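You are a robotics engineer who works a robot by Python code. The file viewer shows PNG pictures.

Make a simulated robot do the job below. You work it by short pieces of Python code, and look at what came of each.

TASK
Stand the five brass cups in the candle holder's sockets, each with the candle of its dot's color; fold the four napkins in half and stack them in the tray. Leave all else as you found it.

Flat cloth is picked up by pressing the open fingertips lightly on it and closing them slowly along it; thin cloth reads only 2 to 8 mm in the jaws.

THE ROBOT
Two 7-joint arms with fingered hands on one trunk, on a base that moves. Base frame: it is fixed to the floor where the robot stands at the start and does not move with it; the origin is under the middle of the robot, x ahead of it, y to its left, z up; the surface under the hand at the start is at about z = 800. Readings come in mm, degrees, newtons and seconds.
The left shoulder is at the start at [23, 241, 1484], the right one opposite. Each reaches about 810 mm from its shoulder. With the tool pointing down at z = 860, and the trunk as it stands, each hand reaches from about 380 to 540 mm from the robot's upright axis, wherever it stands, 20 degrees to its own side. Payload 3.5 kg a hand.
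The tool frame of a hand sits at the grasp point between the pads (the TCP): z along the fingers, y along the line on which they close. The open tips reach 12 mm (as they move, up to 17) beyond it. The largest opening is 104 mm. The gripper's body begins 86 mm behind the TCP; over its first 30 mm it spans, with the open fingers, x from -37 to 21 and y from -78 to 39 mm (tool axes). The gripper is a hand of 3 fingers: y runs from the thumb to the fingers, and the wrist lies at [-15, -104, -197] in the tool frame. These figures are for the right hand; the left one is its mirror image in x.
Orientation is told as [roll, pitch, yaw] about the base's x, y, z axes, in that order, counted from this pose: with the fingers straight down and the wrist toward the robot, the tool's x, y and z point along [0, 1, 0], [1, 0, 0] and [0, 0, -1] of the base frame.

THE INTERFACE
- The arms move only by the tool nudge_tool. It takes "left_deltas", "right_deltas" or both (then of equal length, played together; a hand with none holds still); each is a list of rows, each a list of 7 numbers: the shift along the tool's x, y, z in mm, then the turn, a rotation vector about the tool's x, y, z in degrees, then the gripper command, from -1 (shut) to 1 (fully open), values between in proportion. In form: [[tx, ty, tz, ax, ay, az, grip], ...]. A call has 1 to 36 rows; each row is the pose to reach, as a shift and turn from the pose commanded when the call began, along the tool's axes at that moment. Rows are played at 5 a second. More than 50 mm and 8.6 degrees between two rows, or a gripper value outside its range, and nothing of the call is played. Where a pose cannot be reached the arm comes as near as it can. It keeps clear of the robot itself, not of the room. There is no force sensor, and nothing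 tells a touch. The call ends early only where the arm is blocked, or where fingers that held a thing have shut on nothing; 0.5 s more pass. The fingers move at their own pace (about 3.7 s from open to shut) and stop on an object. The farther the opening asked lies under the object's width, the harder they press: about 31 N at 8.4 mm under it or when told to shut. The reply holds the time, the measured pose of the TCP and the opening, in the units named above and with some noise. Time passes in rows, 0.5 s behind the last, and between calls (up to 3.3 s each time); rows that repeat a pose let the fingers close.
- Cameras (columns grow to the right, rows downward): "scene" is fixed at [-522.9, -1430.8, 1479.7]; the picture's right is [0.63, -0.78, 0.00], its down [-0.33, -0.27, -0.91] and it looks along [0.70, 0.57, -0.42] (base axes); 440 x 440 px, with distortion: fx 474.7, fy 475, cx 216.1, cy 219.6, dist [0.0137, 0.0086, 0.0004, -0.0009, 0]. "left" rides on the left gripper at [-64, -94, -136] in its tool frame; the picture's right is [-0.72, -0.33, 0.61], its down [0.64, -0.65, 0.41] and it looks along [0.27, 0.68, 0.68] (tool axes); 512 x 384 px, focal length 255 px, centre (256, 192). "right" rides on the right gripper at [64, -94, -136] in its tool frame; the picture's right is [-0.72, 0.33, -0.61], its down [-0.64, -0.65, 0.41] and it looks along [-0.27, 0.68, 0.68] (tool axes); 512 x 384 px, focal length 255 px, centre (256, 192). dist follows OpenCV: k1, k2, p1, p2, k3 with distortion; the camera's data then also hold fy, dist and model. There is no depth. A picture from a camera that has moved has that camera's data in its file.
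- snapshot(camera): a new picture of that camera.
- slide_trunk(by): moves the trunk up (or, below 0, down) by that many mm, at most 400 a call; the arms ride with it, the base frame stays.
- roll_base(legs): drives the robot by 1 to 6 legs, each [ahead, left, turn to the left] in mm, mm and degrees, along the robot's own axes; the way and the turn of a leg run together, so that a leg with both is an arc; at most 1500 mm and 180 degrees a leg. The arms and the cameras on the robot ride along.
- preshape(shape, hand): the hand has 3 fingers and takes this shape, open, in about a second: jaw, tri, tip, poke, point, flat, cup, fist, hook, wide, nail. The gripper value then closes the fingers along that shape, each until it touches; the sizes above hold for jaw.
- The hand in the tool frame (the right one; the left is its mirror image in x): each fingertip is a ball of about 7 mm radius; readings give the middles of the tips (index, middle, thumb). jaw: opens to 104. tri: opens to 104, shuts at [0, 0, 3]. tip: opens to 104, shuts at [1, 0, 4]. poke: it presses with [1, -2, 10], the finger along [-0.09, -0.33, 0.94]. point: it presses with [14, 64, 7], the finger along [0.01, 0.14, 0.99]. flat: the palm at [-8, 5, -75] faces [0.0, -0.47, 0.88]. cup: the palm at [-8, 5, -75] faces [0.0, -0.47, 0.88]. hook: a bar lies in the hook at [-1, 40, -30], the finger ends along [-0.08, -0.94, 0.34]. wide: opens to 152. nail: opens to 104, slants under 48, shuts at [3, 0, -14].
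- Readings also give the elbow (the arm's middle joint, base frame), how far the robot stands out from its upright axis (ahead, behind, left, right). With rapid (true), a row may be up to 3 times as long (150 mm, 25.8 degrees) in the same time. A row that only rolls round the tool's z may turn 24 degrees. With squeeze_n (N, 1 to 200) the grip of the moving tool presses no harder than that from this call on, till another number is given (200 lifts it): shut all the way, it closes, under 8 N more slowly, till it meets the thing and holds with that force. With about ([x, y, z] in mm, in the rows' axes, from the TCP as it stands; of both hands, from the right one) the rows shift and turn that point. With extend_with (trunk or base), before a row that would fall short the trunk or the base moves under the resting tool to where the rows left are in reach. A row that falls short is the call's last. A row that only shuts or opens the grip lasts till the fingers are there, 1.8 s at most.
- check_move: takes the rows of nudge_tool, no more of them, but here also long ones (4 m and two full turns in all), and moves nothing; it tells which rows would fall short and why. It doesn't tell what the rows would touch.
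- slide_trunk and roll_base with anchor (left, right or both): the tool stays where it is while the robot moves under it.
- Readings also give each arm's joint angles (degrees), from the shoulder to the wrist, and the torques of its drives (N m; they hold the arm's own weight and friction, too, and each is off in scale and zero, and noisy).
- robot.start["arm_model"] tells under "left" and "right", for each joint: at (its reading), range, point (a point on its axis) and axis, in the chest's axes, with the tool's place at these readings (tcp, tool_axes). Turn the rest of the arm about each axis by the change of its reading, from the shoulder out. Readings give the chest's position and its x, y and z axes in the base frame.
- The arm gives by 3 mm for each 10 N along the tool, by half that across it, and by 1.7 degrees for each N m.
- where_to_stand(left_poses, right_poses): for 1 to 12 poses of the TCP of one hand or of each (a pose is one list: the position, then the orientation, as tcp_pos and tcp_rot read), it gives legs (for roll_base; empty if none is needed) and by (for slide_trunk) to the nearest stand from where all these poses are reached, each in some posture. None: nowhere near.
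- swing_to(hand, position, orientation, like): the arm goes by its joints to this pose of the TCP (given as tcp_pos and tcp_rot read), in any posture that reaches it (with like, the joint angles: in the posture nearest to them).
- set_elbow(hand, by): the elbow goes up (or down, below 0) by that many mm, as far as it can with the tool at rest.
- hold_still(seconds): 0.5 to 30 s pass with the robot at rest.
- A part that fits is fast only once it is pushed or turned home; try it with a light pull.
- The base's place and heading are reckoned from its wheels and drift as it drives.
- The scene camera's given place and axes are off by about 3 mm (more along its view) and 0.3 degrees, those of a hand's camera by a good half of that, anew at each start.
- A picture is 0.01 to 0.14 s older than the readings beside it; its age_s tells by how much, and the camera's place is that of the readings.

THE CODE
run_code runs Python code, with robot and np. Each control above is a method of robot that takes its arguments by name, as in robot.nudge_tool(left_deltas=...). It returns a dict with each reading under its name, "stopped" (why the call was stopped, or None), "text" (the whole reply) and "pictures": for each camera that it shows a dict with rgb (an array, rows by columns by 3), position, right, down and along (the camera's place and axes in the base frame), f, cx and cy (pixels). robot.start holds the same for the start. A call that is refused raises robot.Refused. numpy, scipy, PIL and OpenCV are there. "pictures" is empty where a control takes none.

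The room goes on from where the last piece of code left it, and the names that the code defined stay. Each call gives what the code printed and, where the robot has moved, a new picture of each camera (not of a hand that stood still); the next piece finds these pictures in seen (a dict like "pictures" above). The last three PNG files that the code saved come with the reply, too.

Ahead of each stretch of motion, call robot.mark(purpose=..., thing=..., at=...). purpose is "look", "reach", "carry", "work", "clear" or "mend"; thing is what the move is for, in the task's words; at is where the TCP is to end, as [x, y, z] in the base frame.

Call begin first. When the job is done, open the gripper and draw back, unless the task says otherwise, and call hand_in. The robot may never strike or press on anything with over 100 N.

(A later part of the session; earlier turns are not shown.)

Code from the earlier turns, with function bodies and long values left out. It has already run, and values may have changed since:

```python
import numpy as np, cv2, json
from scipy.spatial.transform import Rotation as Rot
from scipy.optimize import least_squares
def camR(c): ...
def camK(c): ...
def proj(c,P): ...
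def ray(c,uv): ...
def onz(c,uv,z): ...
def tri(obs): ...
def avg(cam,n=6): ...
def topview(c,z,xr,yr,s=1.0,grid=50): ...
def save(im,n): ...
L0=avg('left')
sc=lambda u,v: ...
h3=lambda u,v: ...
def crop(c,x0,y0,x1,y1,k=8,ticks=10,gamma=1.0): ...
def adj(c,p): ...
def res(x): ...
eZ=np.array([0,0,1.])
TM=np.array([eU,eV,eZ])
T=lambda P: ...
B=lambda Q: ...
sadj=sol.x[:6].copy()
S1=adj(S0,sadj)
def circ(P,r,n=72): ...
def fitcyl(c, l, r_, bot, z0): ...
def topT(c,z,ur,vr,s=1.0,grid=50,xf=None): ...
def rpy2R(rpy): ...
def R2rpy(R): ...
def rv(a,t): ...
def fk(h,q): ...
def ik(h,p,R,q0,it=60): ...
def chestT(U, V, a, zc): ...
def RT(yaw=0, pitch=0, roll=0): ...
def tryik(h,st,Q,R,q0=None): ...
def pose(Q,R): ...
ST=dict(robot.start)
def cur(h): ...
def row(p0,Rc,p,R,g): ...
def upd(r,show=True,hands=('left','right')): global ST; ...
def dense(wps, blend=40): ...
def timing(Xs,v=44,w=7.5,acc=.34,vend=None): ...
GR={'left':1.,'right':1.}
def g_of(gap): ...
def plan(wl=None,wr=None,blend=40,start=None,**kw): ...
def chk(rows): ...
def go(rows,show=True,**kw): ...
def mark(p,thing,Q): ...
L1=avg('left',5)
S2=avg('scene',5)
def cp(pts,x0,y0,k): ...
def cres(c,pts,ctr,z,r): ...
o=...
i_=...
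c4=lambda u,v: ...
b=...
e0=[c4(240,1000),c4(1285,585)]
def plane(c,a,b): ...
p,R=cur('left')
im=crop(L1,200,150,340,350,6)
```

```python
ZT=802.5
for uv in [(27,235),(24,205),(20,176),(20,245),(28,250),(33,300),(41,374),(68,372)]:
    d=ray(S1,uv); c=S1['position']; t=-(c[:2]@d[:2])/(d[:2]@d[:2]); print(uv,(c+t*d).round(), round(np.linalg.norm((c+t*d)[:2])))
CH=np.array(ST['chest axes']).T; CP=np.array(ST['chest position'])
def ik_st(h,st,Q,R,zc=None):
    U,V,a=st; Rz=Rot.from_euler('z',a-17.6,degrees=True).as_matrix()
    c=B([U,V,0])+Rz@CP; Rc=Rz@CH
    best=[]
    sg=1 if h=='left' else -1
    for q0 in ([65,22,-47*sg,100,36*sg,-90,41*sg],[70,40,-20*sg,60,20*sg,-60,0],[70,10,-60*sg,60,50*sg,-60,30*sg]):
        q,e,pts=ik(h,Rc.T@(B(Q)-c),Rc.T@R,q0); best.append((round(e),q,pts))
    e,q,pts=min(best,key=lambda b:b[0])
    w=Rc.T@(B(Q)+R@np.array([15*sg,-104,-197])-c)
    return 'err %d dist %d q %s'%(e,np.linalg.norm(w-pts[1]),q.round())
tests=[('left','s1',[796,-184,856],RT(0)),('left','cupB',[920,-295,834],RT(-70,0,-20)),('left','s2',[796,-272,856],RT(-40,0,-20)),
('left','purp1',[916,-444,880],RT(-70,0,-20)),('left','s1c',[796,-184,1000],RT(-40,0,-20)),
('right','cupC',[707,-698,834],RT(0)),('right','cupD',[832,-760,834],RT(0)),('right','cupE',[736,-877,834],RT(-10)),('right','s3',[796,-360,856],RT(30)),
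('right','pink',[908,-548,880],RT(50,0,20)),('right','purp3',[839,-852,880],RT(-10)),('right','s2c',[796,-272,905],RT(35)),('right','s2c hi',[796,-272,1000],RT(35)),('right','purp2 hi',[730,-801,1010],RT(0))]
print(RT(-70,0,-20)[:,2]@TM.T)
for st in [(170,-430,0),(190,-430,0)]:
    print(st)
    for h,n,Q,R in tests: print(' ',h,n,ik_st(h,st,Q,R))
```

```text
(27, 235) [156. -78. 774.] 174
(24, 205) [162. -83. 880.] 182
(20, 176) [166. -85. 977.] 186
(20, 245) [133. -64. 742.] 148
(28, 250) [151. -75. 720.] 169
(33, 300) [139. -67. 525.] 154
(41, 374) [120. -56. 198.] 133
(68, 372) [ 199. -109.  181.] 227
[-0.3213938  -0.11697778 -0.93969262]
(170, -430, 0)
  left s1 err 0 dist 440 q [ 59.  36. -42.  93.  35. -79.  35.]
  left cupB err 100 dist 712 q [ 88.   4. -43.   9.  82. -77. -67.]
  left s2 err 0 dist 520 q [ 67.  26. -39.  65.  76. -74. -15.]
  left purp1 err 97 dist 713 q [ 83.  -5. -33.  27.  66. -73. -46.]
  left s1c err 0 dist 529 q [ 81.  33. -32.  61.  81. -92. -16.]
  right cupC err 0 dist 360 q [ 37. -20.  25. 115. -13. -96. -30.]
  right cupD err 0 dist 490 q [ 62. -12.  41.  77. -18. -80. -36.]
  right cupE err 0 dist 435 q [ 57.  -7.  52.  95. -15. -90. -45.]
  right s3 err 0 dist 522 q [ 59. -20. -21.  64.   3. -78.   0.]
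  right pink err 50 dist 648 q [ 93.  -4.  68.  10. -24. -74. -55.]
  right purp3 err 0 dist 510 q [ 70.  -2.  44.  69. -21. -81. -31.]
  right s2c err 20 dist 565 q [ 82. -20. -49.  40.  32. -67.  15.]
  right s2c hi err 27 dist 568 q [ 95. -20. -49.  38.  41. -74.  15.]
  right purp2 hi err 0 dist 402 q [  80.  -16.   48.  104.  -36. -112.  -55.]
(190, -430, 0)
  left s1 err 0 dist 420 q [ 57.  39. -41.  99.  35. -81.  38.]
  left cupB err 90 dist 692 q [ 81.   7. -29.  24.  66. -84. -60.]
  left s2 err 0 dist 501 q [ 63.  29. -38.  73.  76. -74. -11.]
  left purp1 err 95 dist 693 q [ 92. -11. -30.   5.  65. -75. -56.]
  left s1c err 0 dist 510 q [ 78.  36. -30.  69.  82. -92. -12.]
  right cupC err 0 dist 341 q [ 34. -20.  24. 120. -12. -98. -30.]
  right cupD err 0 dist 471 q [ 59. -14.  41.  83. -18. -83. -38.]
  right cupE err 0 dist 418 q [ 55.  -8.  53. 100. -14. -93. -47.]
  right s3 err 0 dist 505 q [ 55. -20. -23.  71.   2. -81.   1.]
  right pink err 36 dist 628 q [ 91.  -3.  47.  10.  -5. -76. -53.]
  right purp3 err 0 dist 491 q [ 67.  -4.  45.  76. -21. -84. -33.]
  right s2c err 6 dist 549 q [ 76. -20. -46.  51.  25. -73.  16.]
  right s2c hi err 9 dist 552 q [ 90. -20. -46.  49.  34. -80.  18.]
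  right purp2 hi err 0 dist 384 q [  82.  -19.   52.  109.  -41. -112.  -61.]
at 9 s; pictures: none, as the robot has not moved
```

```python
def ik_st(h,st,Q,R):
    U,V,a=st; Rz=Rot.from_euler('z',a-17.6,degrees=True).as_matrix()
    c=B([U,V,0])+Rz@CP; Rc=Rz@CH
    best=[]; sg=1 if h=='left' else -1
    for q0 in ([65,22,47*-1,100,36,-90,41],[70,40,-20,60,20,-60,0],[70,10,-60,60,50,-60,30]):
        q0=np.array(q0)*([1]*7 if h=='left' else [1,1,-1,1,1,1,1])
        q,e,pts=ik(h,Rc.T@(B(Q)-c),Rc.T@R,q0); best.append((round(e),q,pts))
    e,q,pts=min(best,key=lambda b:b[0])
    w=Rc.T@(B(Q)+R@np.array([15*sg,-104,-197])-c)
    return 'err %d dist %d q %s'%(e,np.linalg.norm(w-pts[1]),q.round())
tests=[('left','s1',[796,-184,856],RT(0)),('left','cupB',[920,-295,834],RT(-65,0,20)),('left','s2',[796,-272,856],RT(-40,0,20)),
('left','purp1',[916,-444,880],RT(-60,0,20)),('right','purp1',[916,-444,880],RT(60,0,-20)),
('right','pink',[908,-548,880],RT(50,0,-20)),('right','purp3',[839,-852,880],RT(-10)),('right','s2c',[796,-272,905],RT(35))]
for st in [(160,-400,0)]:
    print(st)
    for h,n,Q,R in tests: print(' ',h,n,ik_st(h,st,Q,R))
tests=[('s1',[796,-184,856],RT(15)),('s1 hi',[796,-184,1020],RT(15)),('cupB',[920,-295,834],RT(-60,0,20)),('s2',[796,-272,856],RT(-20,0,20)),
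('purp1',[916,-444,880],RT(-55,0,20)),('pink',[908,-548,880],RT(-45,0,20)),('white',[841,-653,880],RT(-20)),('cupC',[707,-698,834],RT(-25)),('cupD',[832,-760,834],RT(-10)),('cupE',[736,-877,834],RT(-15)),('purp3',[839,-852,880],RT(-35)),('purp3 hi',[839,-852,1010],RT(-35)),('purp2 hi',[730,-801,1010],RT(-35)),('s5 hi',[796,-536,1020],RT(-10))]
for st in [(140,-620,-30),(120,-620,-42)]:
    print(st)
    for n,Q,R in tests: print(' ',n,ik_st('left',st,Q,R))
```

```text
(160, -400, 0)
  left s1 err 0 dist 450 q [ 62.  32. -44.  90.  33. -80.  37.]
  left cupB err 11 dist 592 q [ 89.  -5. -45.   5.  72. -48. -77.]
  left s2 err 0 dist 449 q [ 68.  26. -58.  91.  36. -71.   6.]
  left purp1 err 32 dist 613 q [ 87. -13. -58.  23.  55. -48. -36.]
  right purp1 err 3 dist 587 q [ 91. -12. -20.   9.  35. -50. -59.]
  right pink err 0 dist 556 q [ 74.   3. -20.  46.  29. -66. -45.]
  right purp3 err 0 dist 530 q [ 63.  26.   0.  60.  20. -78.  -4.]
  right s2c err 2 dist 557 q [ 77. -20. -37.  46.  23. -72.   8.]
(140, -620, -30)
  s1 err 0 dist 446 q [  6. 119. -54.  92.  74.  -7.  70.]
  s1 hi err 0 dist 447 q [  3.  67.  58.  91.  46. -99.  13.]
  cupB err 0 dist 544 q [ 41.  72. -25.  53. 101. -53. -75.]
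  s2 err 0 dist 391 q [ 25. 112. -52. 107.  44. -25.  53.]
  purp1 err 0 dist 484 q [ 51.  68. -32.  79.  71. -55. -31.]
  pink err 0 dist 466 q [ 60.  55. -39.  85.  47. -65.  -2.]
  white err 0 dist 440 q [ 59.  43. -37.  93.  36. -82.  38.]
  cupC err 0 dist 351 q [ 48.  41. -44. 117.  27. -89.  54.]
  cupD err 0 dist 489 q [ 64.  23. -46.  77.  20. -83.  53.]
  cupE err 0 dist 495 q [ 67.   8. -54.  75.  14. -88.  61.]
  purp3 err 0 dist 537 q [ 77.  13. -47.  57.  34. -71.  25.]
  purp3 hi err 0 dist 540 q [ 90.  12. -45.  56.  38. -83.  23.]
  purp2 hi err 0 dist 424 q [  79.   23.  -42.   98.   40. -103.   40.]
  s5 hi err 0 dist 372 q [  62.   59.  -21.  112.   51. -104.   44.]
(120, -620, -42)
  s1 err 0 dist 466 q [ 20. 120. -82.  85.  48.   6. 100.]
  s1 hi err 0 dist 467 q [ -13.   62.   88.   85.   40. -101.    1.]
  cupB err 0 dist 556 q [-47. 112. -31.  46.  53.  49.  49.]
  s2 err 0 dist 404 q [ 38. 121. -80. 104.  31. -13.  69.]
  purp1 err 0 dist 482 q [ 26.  96. -34.  80. 103. -31. -36.]
  pink err 0 dist 454 q [ 40.  77. -28.  89.  57. -55.   2.]
  white err 0 dist 417 q [ 44.  63. -25. 100.  44. -76.  42.]
  cupC err 0 dist 321 q [ 34.  61. -31. 125.  32. -83.  62.]
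  cupD err 0 dist 457 q [ 55.  42. -37.  88.  25. -84.  56.]
  cupE err 0 dist 455 q [ 60.  26. -46.  89.  17. -93.  63.]
  purp3 err 0 dist 503 q [ 69.  33. -40.  72.  36. -75.  28.]
  purp3 hi err 0 dist 506 q [ 84.  31. -38.  71.  40. -89.  25.]
  purp2 hi err 0 dist 389 q [  72.   41.  -33.  108.   44. -105.   42.]
  s5 hi err 0 dist 359 q [ 16.  76.  24. 115.  59. -97.  44.]
at 9 s; pictures: none, as the robot has not moved
```

```python
def seq(h,segs):
    # segs: list of ('m',[wps],kw) or ('g',grip) or ('w',n); one call
    p0,Rc=cur(h); p,R,g=p0,Rc,GR[h]; rows=[]
    for sgm in segs:
        if sgm[0]=='m':
            kw=dict(sgm[2]) if len(sgm)>2 else {}
            X,Rs=dense([(p,R,g)]+[(B(Q),R_,g_) for Q,R_,g_ in sgm[1]],kw.pop('blend',40))
            for x in timing([X],**kw)[0]:
                p=x[:3]; R=(Rs*Rot.from_rotvec(np.radians(x[3:6]))).as_matrix(); g=float(np.clip(x[6],-1,1)); rows.append(row(p0,Rc,p,R,g))
        elif sgm[0]=='g': g=sgm[1]; rows.append(row(p0,Rc,p,R,g))
        else: rows+=[row(p0,Rc,p,R,g)]*sgm[1]
    return {h+'_deltas':rows}
def seq2(sl,sr): 
    a=seq('left',sl); b=seq('right',sr); return {**a,**b}
mark('reach','brass cup',[488,234,834])
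go(seq('left',[('m',[([487.5,233.7,870],RT(0),g_of(76)),([487.5,233.7,833.5],RT(0),g_of(70))],dict(v=35,vend=.15)),('w',1),('g',-1)]),squeeze_n=12)
print(ST['left_fingertips'])
L2=avg('left',4); save(crop(L2,180,160,340,330,6),'a.png')
```

```text
left T [486.7 233.6 832.4] roll,pitch,yaw(T) [ 0.  -0.4 -0.3] gap 46.3 q [54.6, 24.0, -51.8, 108.7, 27.4, -85.7, 39.8] elbow [180. 417. 936.]
t 12.5 base [-2.3, -2.4, 0.1] chest [69.1, 0.0, 1134.2]
[[-5.7, 30.0, 4.5], [10.6, 30.9, 4.2], [-0.3, -32.3, 3.0]]
at 12 s; pictures: scene, left, a.png
```

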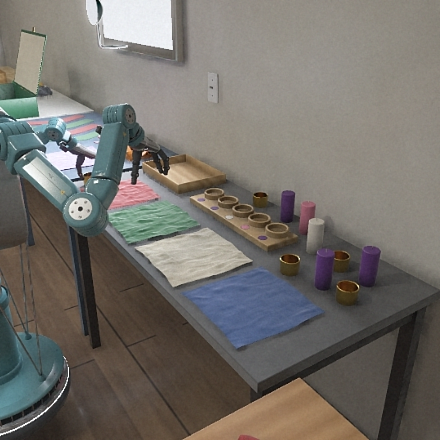

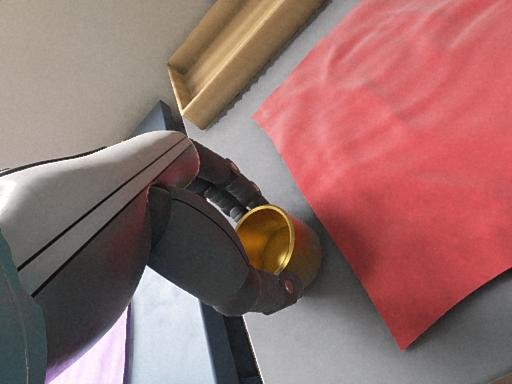

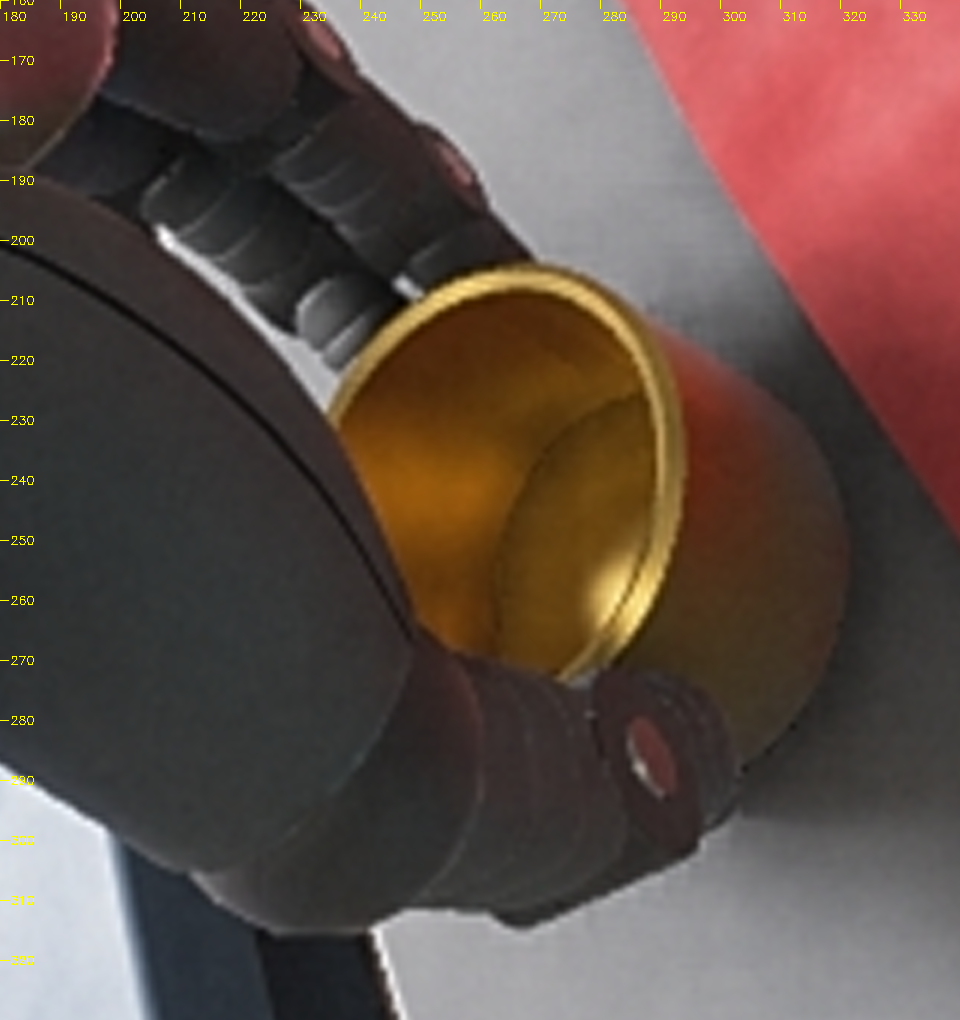

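```python
from scipy.ndimage import map_coordinates, gaussian_filter
def prep(c):
    if 'sm' not in c: c['sm']=np.stack([gaussian_filter(c['rgb'][...,k].astype(float),.6) for k in range(3)],-1)
    return c['sm']
def samp(c,uv):
    im=prep(c); return np.stack([map_coordinates(im[...,k],[uv[...,1],uv[...,0]],order=1,mode='nearest') for k in range(3)],-1)
def frame(ax):
    ax=ax/np.linalg.norm(ax); a=np.cross([0,1,0],ax); a/=np.linalg.norm(a); return a,np.cross(ax,a),ax
def ring(c,ctr,ax,r,a0=-180,a1=180,n=48):
    # angles counted from the direction toward the camera
    ax=ax/np.linalg.norm(ax); d=c['position']-ctr; a=d-ax*(d@ax); a/=np.linalg.norm(a); b=np.cross(ax,a)
    t=np.radians(np.linspace(a0,a1,n)); return ctr+r*(np.cos(t)[:,None]*a+np.sin(t)[:,None]*b)
def sides(c,top,ax,r,h0,h1,n=10):
    ax=ax/np.linalg.norm(ax); d=c['position']-top; a=d-ax*(d@ax); D=np.linalg.norm(a); a/=D; b=np.cross(ax,a); t=np.arccos(min(r/D,1))
    return [top+r*(np.cos(t)*a+s*np.sin(t)*b)-np.linspace(h0,h1,n)[:,None]*ax for s in (1,-1)]
def edgefit(model,x0,sig,masks=None,rng=(4,2.5,1.5),minc=2.5,verbose=False):
    # model(x)-> list of (cam, Nx3 curve)
    x=np.array(x0,float); x0=x.copy(); sig=np.array(sig,float)
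    for w in rng:
        tg=[]
        for c,P in model(x):
            uv=proj(c,P); t=np.gradient(uv,axis=0); nrm=np.stack([t[:,1],-t[:,0]],1); nrm/=np.linalg.norm(nrm,axis=1)[:,None]+1e-9
            s=np.arange(-w-.5,w+.51,.25); pr=samp(c,uv[:,None]+s[None,:,None]*nrm[:,None])
            g=np.linalg.norm(pr[:,4:]-pr[:,:-4],axis=-1); sm=s[2:-2]; gw=g*np.exp(-.5*(sm/(1.0*w))**2)
            k=gw.argmax(1); 
            for _ in range(4):
                kk=np.clip(k[:,None]+[-1,0,1],0,len(sm)-1); k=kk[np.arange(len(k)),np.take_along_axis(g,kk,1).argmax(1)]
            ok=(k>0)&(k<len(sm)-1)&(g[np.arange(len(k)),k]>minc)
            H,W=c['rgb'].shape[:2]; ok&=(uv[:,0]>2)&(uv[:,0]<W-3)&(uv[:,1]>2)&(uv[:,1]<H-3)
            if 'mask' in c: ok&=~c['mask'][np.clip(uv[:,1].round().astype(int),0,H-1),np.clip(uv[:,0].round().astype(int),0,W-1)]
            tg.append((uv+sm[k][:,None]*nrm,nrm,ok))
        def f(x):
            r=[(((proj(c,P)-q)*n_).sum(1))[ok] for (c,P),(q,n_,ok) in zip(model(x),tg)]
            return np.r_[np.concatenate(r)/.4,(x-x0)/sig]
        s_=least_squares(f,x,loss='cauchy',x_scale=np.minimum(sig,1)); x=s_.x
    r=s_.fun[:-len(x)]*.4
    edgefit.last=(model(x),tg); edgefit.info='n=%d med=%.2f'%(len(r),np.median(np.abs(r)) if len(r) else -1)
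    return x
def overlay(c,curves=None,tg=None,k=6,box=None,gamma=.8,pad=14):
    if curves is None: curves,tg=edgefit.last
    idx=[i for i,(cc,P) in enumerate(curves) if cc is c]
    U=np.vstack([proj(c,curves[i][1]) for i in idx])
    if box is None:
        x0,y0=np.maximum(U.min(0)-pad,0).astype(int); x1,y1=np.minimum(U.max(0)+pad,c['rgb'].shape[1::-1]).astype(int)
    else: x0,y0,x1,y1=box
    im=crop(c,x0,y0,x1,y1,k,10 if k>4 else 20,gamma)
    for i in idx:
        uv=(proj(c,curves[i][1])-[x0,y0])*k
        for j,u in enumerate(uv): cv2.circle(im,(int(round(u[0])),int(round(u[1]))),1,(0,255,0) if tg is None or tg[i][2][j] else (0,120,255),-1)
    return im
def hcat(ims):
    H=max(i.shape[0] for i in ims); return np.hstack([np.pad(i,((0,H-i.shape[0]),(0,6),(0,0))) for i in ims])
def polymask(polys):
    m=np.zeros((384,512),np.uint8)
    for p in polys: cv2.fillPoly(m,[np.array(p,np.int32)],1)
    return cv2.dilate(m,np.ones((5,5),np.uint8))>0
M_CUP=polymask([[(0,170),(150,128),(185,132),(200,165),(185,190),(215,205),(235,230),(250,265),(275,272),(296,272),(304,290),(296,303),(268,315),(230,316),(150,270),(50,384),(0,384)]])
def cupcurves(c,top,ax,Ro,Ri,H):
    return [(c,ring(c,top-ax*.8,ax,Ro,75,285,40)),(c,ring(c,top-ax*.5,ax,Ri,-180,180,60)),(c,ring(c,top-ax*(H-.5),ax,Ro,-70,70,24))]+[(c,s) for s in sides(c,top,ax,Ro,4,H-4,8)]
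L2['mask']=M_CUP
m=lambda x: cupcurves(L1,B(x[:3]),eZ,*x[3:6])+cupcurves(L2,B(x[:3]+[x[6],x[7],0]),eZ,*x[3:6])
x=edgefit(m,[488,235,840,27.2,24.2,37.6,0,0],[5,5,5,3,3,5,.7,.7]); print(x.round(2),edgefit.info)
save(hcat([overlay(L1,k=7),overlay(L2,k=7)]),'a.png')
x=edgefit(lambda x: cupcurves(L2,B(x[:3]),eZ,27,x[3],x[4]),[488,235,840,24.2,37.6],[5,5,5,3,5]); print(x.round(2),edgefit.info)
x=edgefit(lambda x: cupcurves(L1,B(x[:3]),eZ,27,x[3],x[4]),[488,235,840,24.2,37.6],[5,5,5,3,5]); print(x.round(2),edgefit.info)
```

```text
[ 4.8697e+02  2.3401e+02  8.4207e+02  2.6540e+01  2.3730e+01  3.8030e+01
 -2.8000e+00  2.9000e-01] n=204 med=0.27
[491.64 239.1  833.86  26.7   46.74] n=69 med=0.22
[489.16 235.33 837.29  24.4   38.9 ] n=127 med=0.25
at 12 s; pictures: a.png
```

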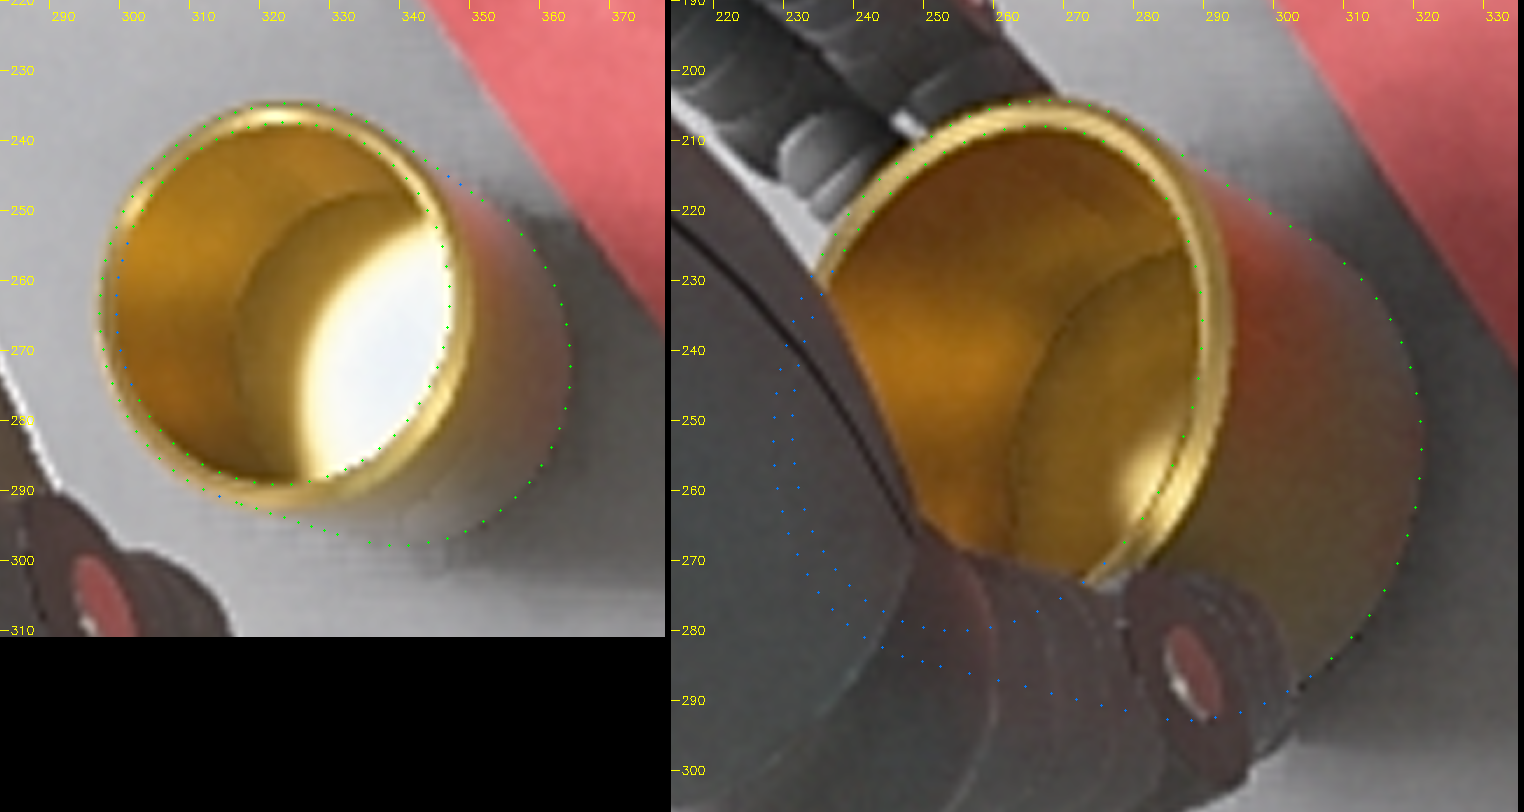

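```python
# where the parked right arm will be, in the scene picture
im=S2['rgb'].copy()
for Q in [(278,-1175,989),(278,-1175,800),(350,-1210,800),(-16,-1108,930),(-16,-1108,800),(420,-1000,977)]:
    print(Q,proj(S1,B(Q)).round())
CMD={h:cur(h) for h in ('left','right')}
def seq(h,segs):
    p0,Rc=CMD[h]; p,R,g=p0,Rc,GR[h]; rows=[]
    for sgm in segs:
        if sgm[0]=='m':
            kw=dict(sgm[2]) if len(sgm)>2 else {}
            X,Rs=dense([(p,R,g)]+[(B(Q),R_,g_) for Q,R_,g_ in sgm[1]],kw.pop('blend',40))
            for x in timing([X],**kw)[0]:
                p=x[:3]; R=(Rs*Rot.from_rotvec(np.radians(x[3:6]))).as_matrix(); g=float(np.clip(x[6],-1,1)); rows.append(row(p0,Rc,p,R,g))
        elif sgm[0]=='g': g=sgm[1]; rows.append(row(p0,Rc,p,R,g))
        else: rows+=[row(p0,Rc,p,R,g)]*sgm[1]
    return {h+'_deltas':rows}
def go(rows,show=True,**kw):
    r=robot.nudge_tool(**rows,**kw); hs=[k[:-7] for k in rows]
    upd(r,show,hs)
    for h in hs:
        v=rows[h+'_deltas'][-1]; GR[h]=v[6]; p0,Rc=CMD[h]
        CMD[h]=(p0+Rc@v[:3],Rc@Rot.from_rotvec(np.radians(v[3:6])).as_matrix())
        p,R=cur(h)
        if show: print('   meas-cmd',T(p-CMD[h][0]).round(1),np.degrees(TM@Rot.from_matrix(R@CMD[h][1].T).as_rotvec()).round(1))
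        if r.get('stopped'): CMD[h]=cur(h)
    return r
def standT():
    x,y,hd=ST['robot x, y, heading']; q=T([x,y,0]); return np.array([q[0],q[1],hd+17.6])
def leg_to(U,V,a):
    u,v,a0=standT(); d=np.array([U-u,V-v]); c,s=np.cos(np.radians(a0)),np.sin(np.radians(a0))
    d=np.array([c*d[0]+s*d[1],-s*d[0]+c*d[1]]); th=np.radians(a-a0)
    if abs(th)>1e-4:
        M=np.array([[np.sin(th),-(1-np.cos(th))],[1-np.cos(th),np.sin(th)]])/th; d=np.linalg.solve(M,d)
    return [float(d[0]),float(d[1]),float(a-a0)]
def roll(legs,**kw):
    r=upd(robot.roll_base(legs=legs,**kw)); 
    for h in CMD: CMD[h]=cur(h)
    print('stand',standT().round(1),'stands out',ST['stands out']); return r
HA=(cur('left'),)  # pose at the grasp
mark('carry','brass cup',[760,-190,950])
go(seq('left',[('m',[([487,234,890],RT(0),-1),(T([640,110,950]),RT(17.6),-1)],dict(blend=50))]))
roll([leg_to(120,-300,0)])
```

```text
(278, -1175, 989) [[289. 397.]]
(278, -1175, 800) [[281. 491.]]
(350, -1210, 800) [[332. 485.]]
(-16, -1108, 930) [[ 62. 502.]]
(-16, -1108, 800) [[ 75. 568.]]
(420, -1000, 977) [[284. 306.]]
left T [577.1 298.6 949.6] roll,pitch,yaw(T) [-0.3  0.1 17.6] gap 45.9 q [74.6, 15.8, -45.4, 86.8, 29.6, -95.0, 42.3] elbow [ 254.  399. 1016.]
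t 14.3 base [-2.3, -2.4, 0.1] chest [69.5, 0.1, 1133.7]
   meas-cmd [ 0.4  0.2 -0.4] [-0.3 -0.2 -0. ]
left T [ 761.6 -187.9  949.6] roll,pitch,yaw(T) [-0.2  0.1 -0.3] gap 46.5 q [74.6, 15.9, -45.4, 86.9, 29.5, -95.0, 42.3] elbow [ 485.    7. 1016.]
right T [ 511.2 -720.7  987.9] roll,pitch,yaw(T) [ 0.  -0.  -0.3] gap 103.7 q [7.8, 58.5, 39.4, 132.7, 68.9, -101.9, 20.0] elbow [ 221. -803.  987.]
t 16.7 base [27.7, -317.1, -18.2] chest [92.0, -339.4, 1133.7]
stand [ 122.3 -293.9   -0.6] stands out [710.0, 240.0, 380.0, 580.0]
at 17 s; pictures: scene, right, left
```

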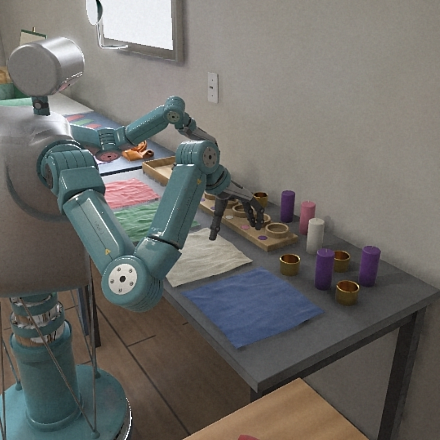

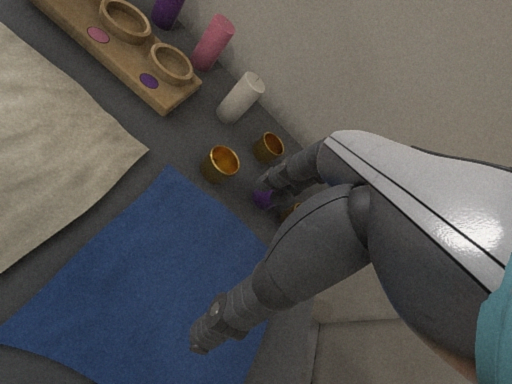

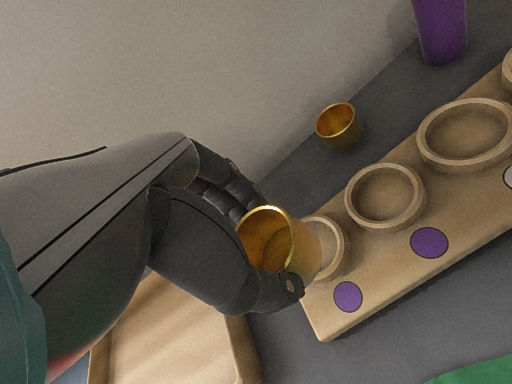

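```python
L3=avg('left',5); R3=avg('right',5); S3=adj(avg('scene',4),sadj); L3['mask']=M_CUP
save(crop(L3,220,60,512,350,4.5,20),'a.png')
save(topT(L3,842,(680,960),(-480,-120),3.5),'b.png')
save(topT(R3,842,(640,980),(-900,-380),2.5),'c.png')
```

```text
at 17 s; pictures: a.png, b.png, c.png
```

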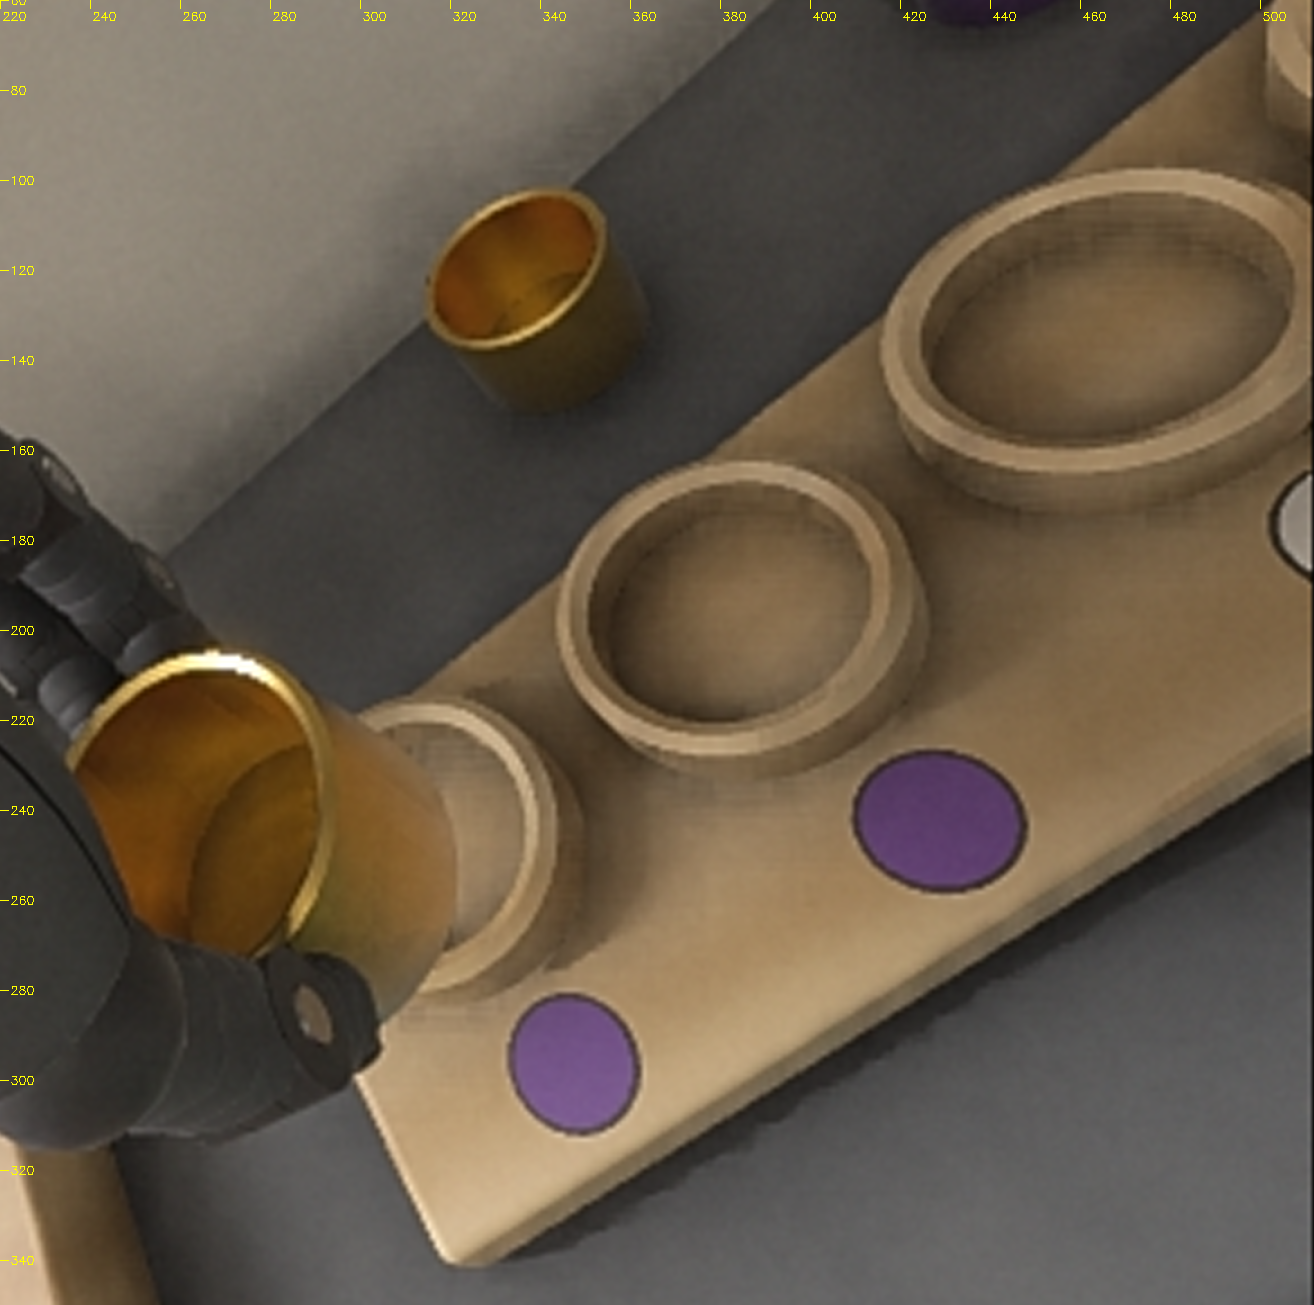

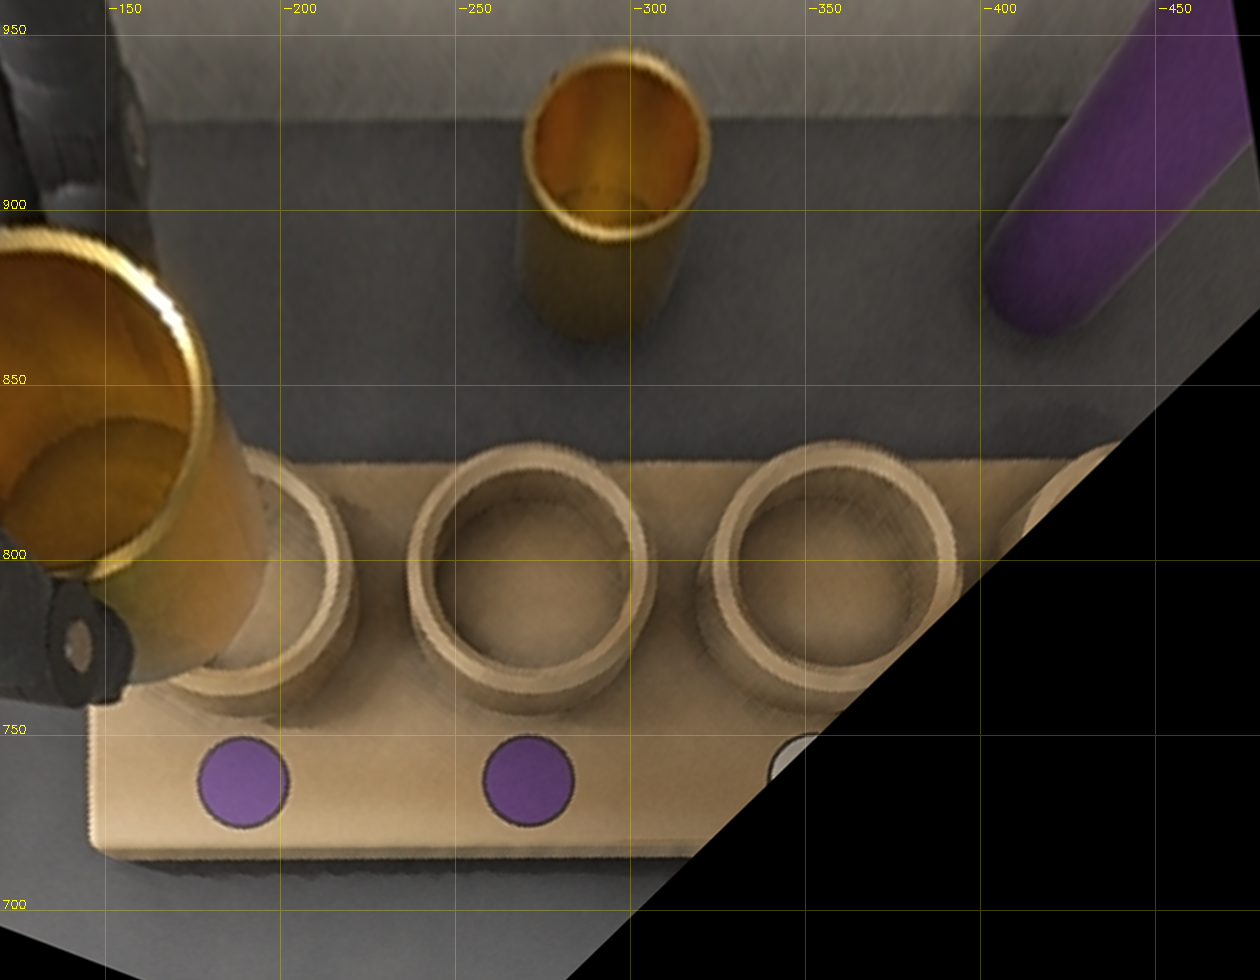

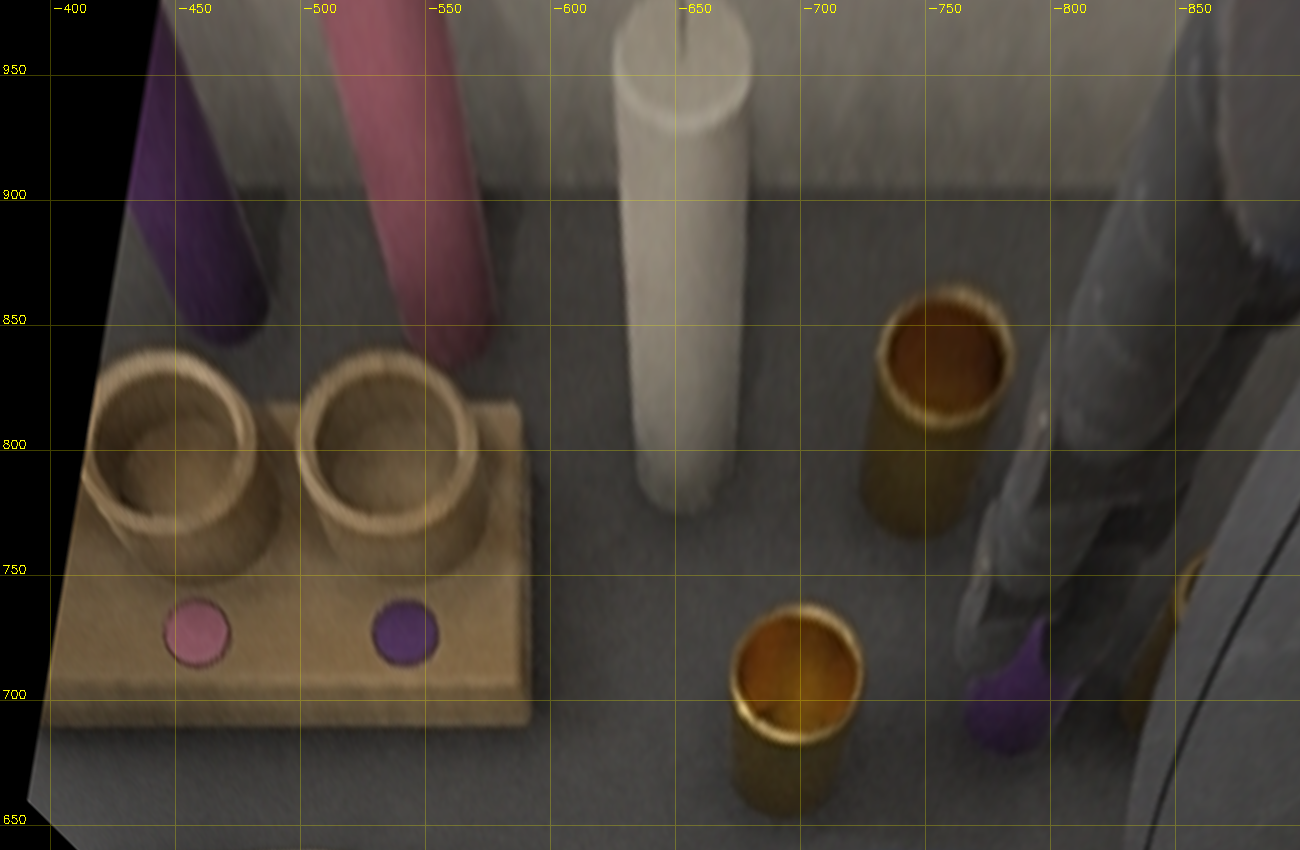

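```python
def hull_mask(c,top,ax,r,H,grow=2):
    P=np.vstack([ring(c,top,ax,r),ring(c,top-ax*H,ax,r)]); m=np.zeros(c['rgb'].shape[:2],np.uint8)
    cv2.fillConvexPoly(m,cv2.convexHull(proj(c,P).round().astype(np.int32)),1); return cv2.dilate(m,np.ones((2*grow+1,)*2,np.uint8))>0
def withmask(c,m): prep(c); d=dict(c); d['mask']=m; return d
def tool_of(c,h):
    sg=1 if h=='right' else -1
    return cur(h)
RO,RI,HC=26.5,23.7,38.
def held_cup(c,p,R,x0=(1.3,-2,-9.5,0,0),sig=(3,3,.7,2,2),R_up=None):
    up=np.array([0,0,-1.]) if R_up is None else R_up
    def ax(x): return R@Rot.from_rotvec(np.radians([x[3],x[4],0])).apply(up)
    x=edgefit(lambda x: cupcurves(c,p+R@x[:3],ax(x),RO,RI,HC),x0,sig)
    return x,p+R@x[:3],ax(x)
p2,R2=HA[0]; x,_,_=held_cup(L2,p2,R2); print('at grasp',x.round(2),edgefit.info)
p3,R3_=cur('left'); xA,topA,axA=held_cup(L3,p3,R3_); print('now',xA.round(2),edgefit.info); imA=overlay(L3,k=6)
L3s=withmask(L3,M_CUP|hull_mask(L3,topA,axA,RO,HC))
def sockcurves(c,ctr,ro,ri,depth=None):
    cs=[(c,ring(c,ctr,eZ,ro,-180,180,60)),(c,ring(c,ctr,eZ,ri,-180,180,60))]
    return cs
def holder(x,i): return B([x[0]+i*x[4]*np.sin(np.radians(x[3])),x[1]-i*x[4]*np.cos(np.radians(x[3])),x[2]])
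m=lambda x: sum([sockcurves(L3s,holder(x,i),x[5],x[6]) for i in range(3)],[])+[(L3s,ring(L3s,holder(x,i)+B([x[7],0,x[8]]),eZ,x[9],n=30)) for i in range(2)]
xh=edgefit(m,[797.5,-184.5,842,0.2,87,35.3,28.6,-58,-18,13.8],[5,5,.01,2,3,2,2,4,4,2]); print(xh.round(2),edgefit.info)
save(hcat([imA,overlay(L3s,k=4.5)]),'a.png')
xb=edgefit(lambda x:cupcurves(L3,B(x),eZ,RO,RI,HC),[918.5,-296,842],[5,5,.01]); print('cupB',xb.round(1),edgefit.info)
for z in (804,): print('back edge',[T(onz(L3,uv,z)).round(1) for uv in [(220+170/4.5,60+553/4.5),(220+770/4.5,60)]])
```

```text
at grasp [ 0.61 -2.75 -9.84 -0.59 -0.49] n=76 med=0.18
now [ 0.42 -3.33 -9.57 -2.17 -0.26] n=72 med=0.21
[ 7.9718e+02 -1.8479e+02  8.4200e+02  3.4000e-01  8.7260e+01  3.5730e+01
  2.8630e+01 -5.5410e+01 -1.8260e+01  1.4420e+01] n=325 med=0.21
cupB [ 918.2 -296.   842. ] n=128 med=0.37
back edge [array([ 964.9, -151.8,  804. ]), array([ 969. , -411.6,  804. ])]
at 17 s; pictures: a.png
```

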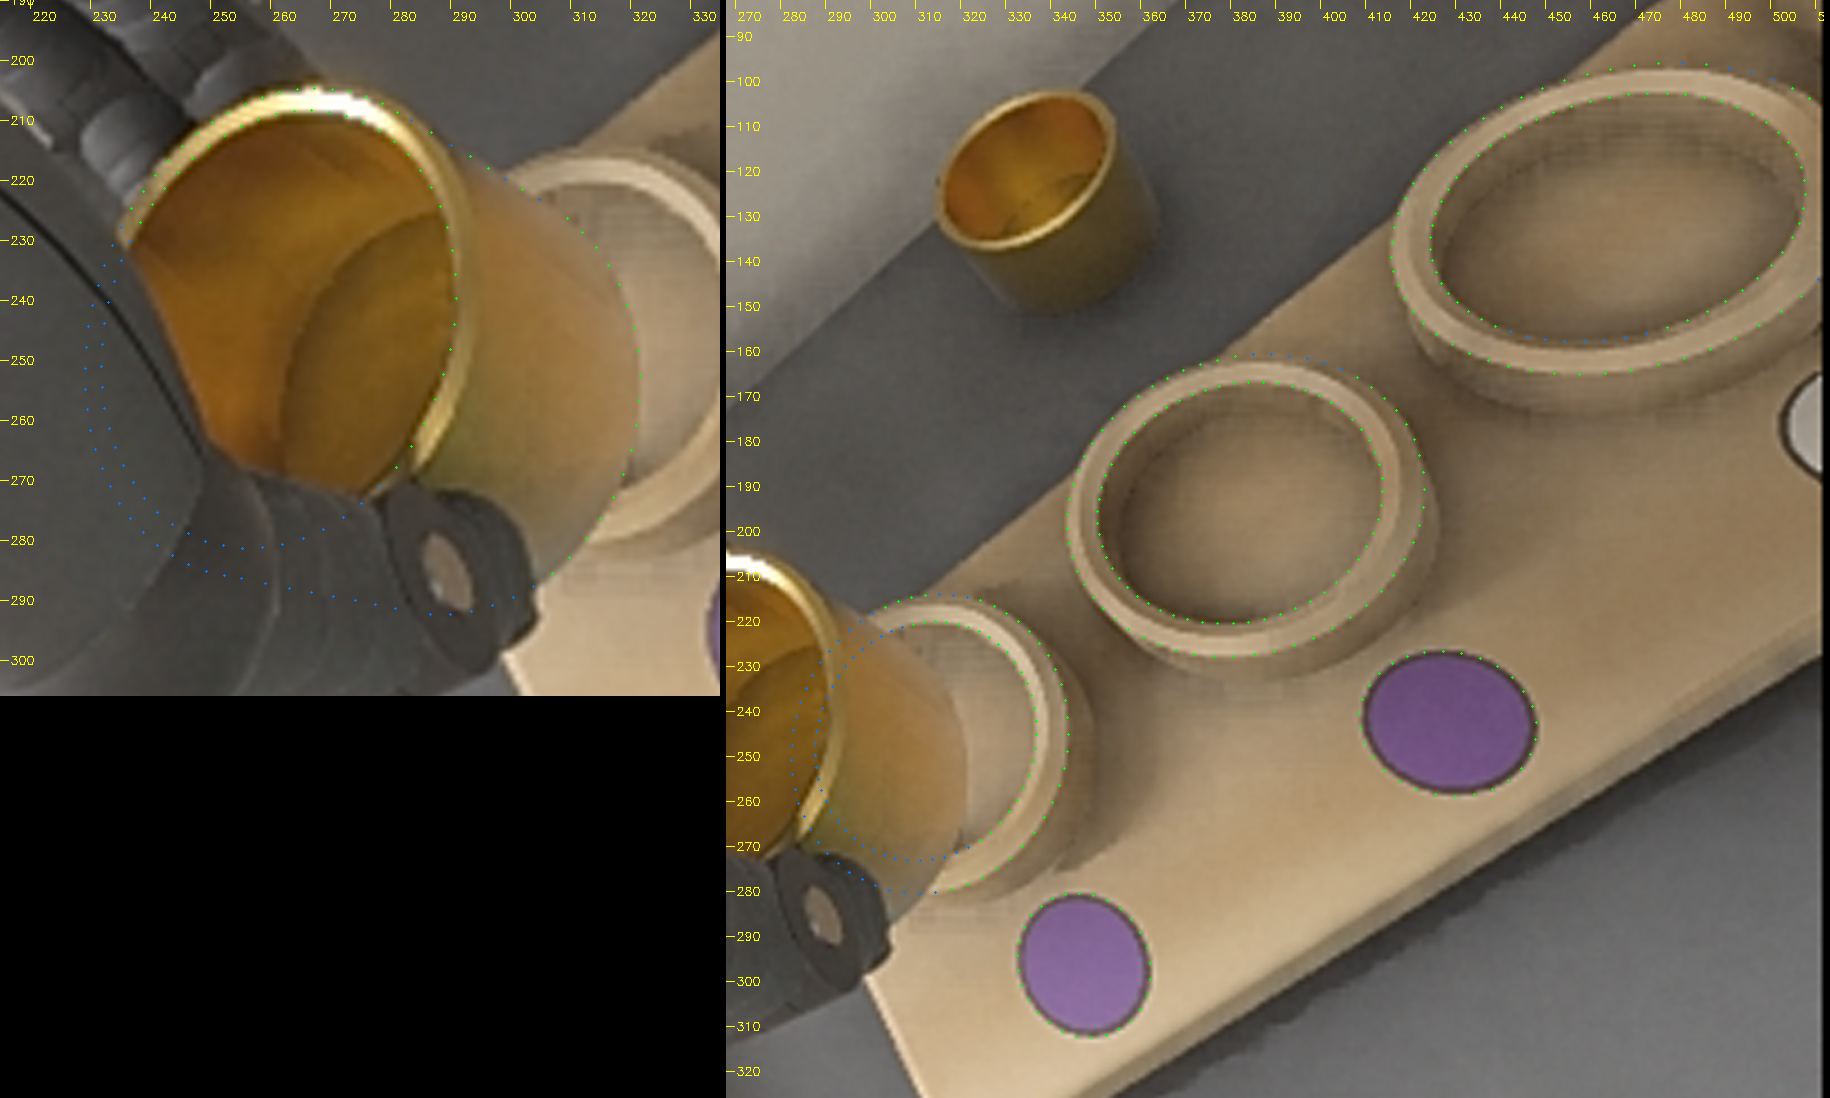

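```python
botA=R3_.T@(topA-axA*HC-p3); print('cup foot in tool',botA.round(2))
s1=T(holder(xh,0)); Rg=RT(0)
Q=s1+[0,0,9]-T(Rg@botA); print(Q)
mark('carry','brass cup',Q-[0,0,27])
go(seq('left',[('m',[(Q+[0,0,25],Rg,-1),(Q,Rg,-1)],dict(v=30,vend=.15,blend=25))]))
L4=avg('left',5); L4['mask']=M_CUP
p4,R4=cur('left'); xA,topA,axA=held_cup(L4,p4,R4); print('now',xA.round(2),edgefit.info, 'foot',T(topA-axA*HC).round(2)); imA=overlay(L4,k=6,pad=40)
L4s=withmask(L4,M_CUP|hull_mask(L4,topA,axA,RO,HC))
def hm(cams,idx,dots): 
    return lambda x: sum([sockcurves(c,holder(x,i),x[5],x[6]) for c in cams for i in idx],[])+[(c,ring(c,holder(x,i)+B([x[7],0,x[8]]),eZ,x[9],n=30)) for c in cams for i in dots]
x4=edgefit(hm([L4s],[0,1,2],[0,1]),xh,[5,5,.01,2,3,2,2,4,4,2]); print(x4.round(2),edgefit.info)
x34=edgefit(hm([L3s,L4s],[0,1,2],[0,1]),xh,[5,5,5,2,3,2,2,4,4,2]); print(x34.round(2),edgefit.info)
save(hcat([imA,overlay(L4s,k=3.5)]),'a.png')
```

```text
cup foot in tool [ 0.25 -1.89 28.41]
[ 799.07294953 -185.04126243  879.4059267 ]
left T [ 799.2 -185.5  879.2] roll,pitch,yaw(T) [-0.2 -0.   0.1] gap 46.7 q [71.2, 13.2, -47.3, 73.3, 25.7, -81.4, 39.3] elbow [480.  -8. 998.]
t 18.7 base [27.7, -317.6, -18.2] chest [92.0, -339.5, 1133.7]
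   meas-cmd [ 0.1 -0.5 -0.2] [-0.2 -0.   0.1]
now [ 0.58 -3.53 -9.92 -1.82 -0.33] n=74 med=0.24 foot [ 796.88 -185.27  851.14]
[ 7.9686e+02 -1.8497e+02  8.4200e+02  3.5000e-01  8.6950e+01  3.5610e+01
  2.8520e+01 -5.5280e+01 -1.8330e+01  1.4320e+01] n=276 med=0.22
[ 7.9758e+02 -1.8452e+02  8.4085e+02  3.5000e-01  8.7590e+01  3.5870e+01
  2.8730e+01 -5.5730e+01 -1.8280e+01  1.4420e+01] n=603 med=0.24
at 19 s; pictures: scene, left, a.png
```

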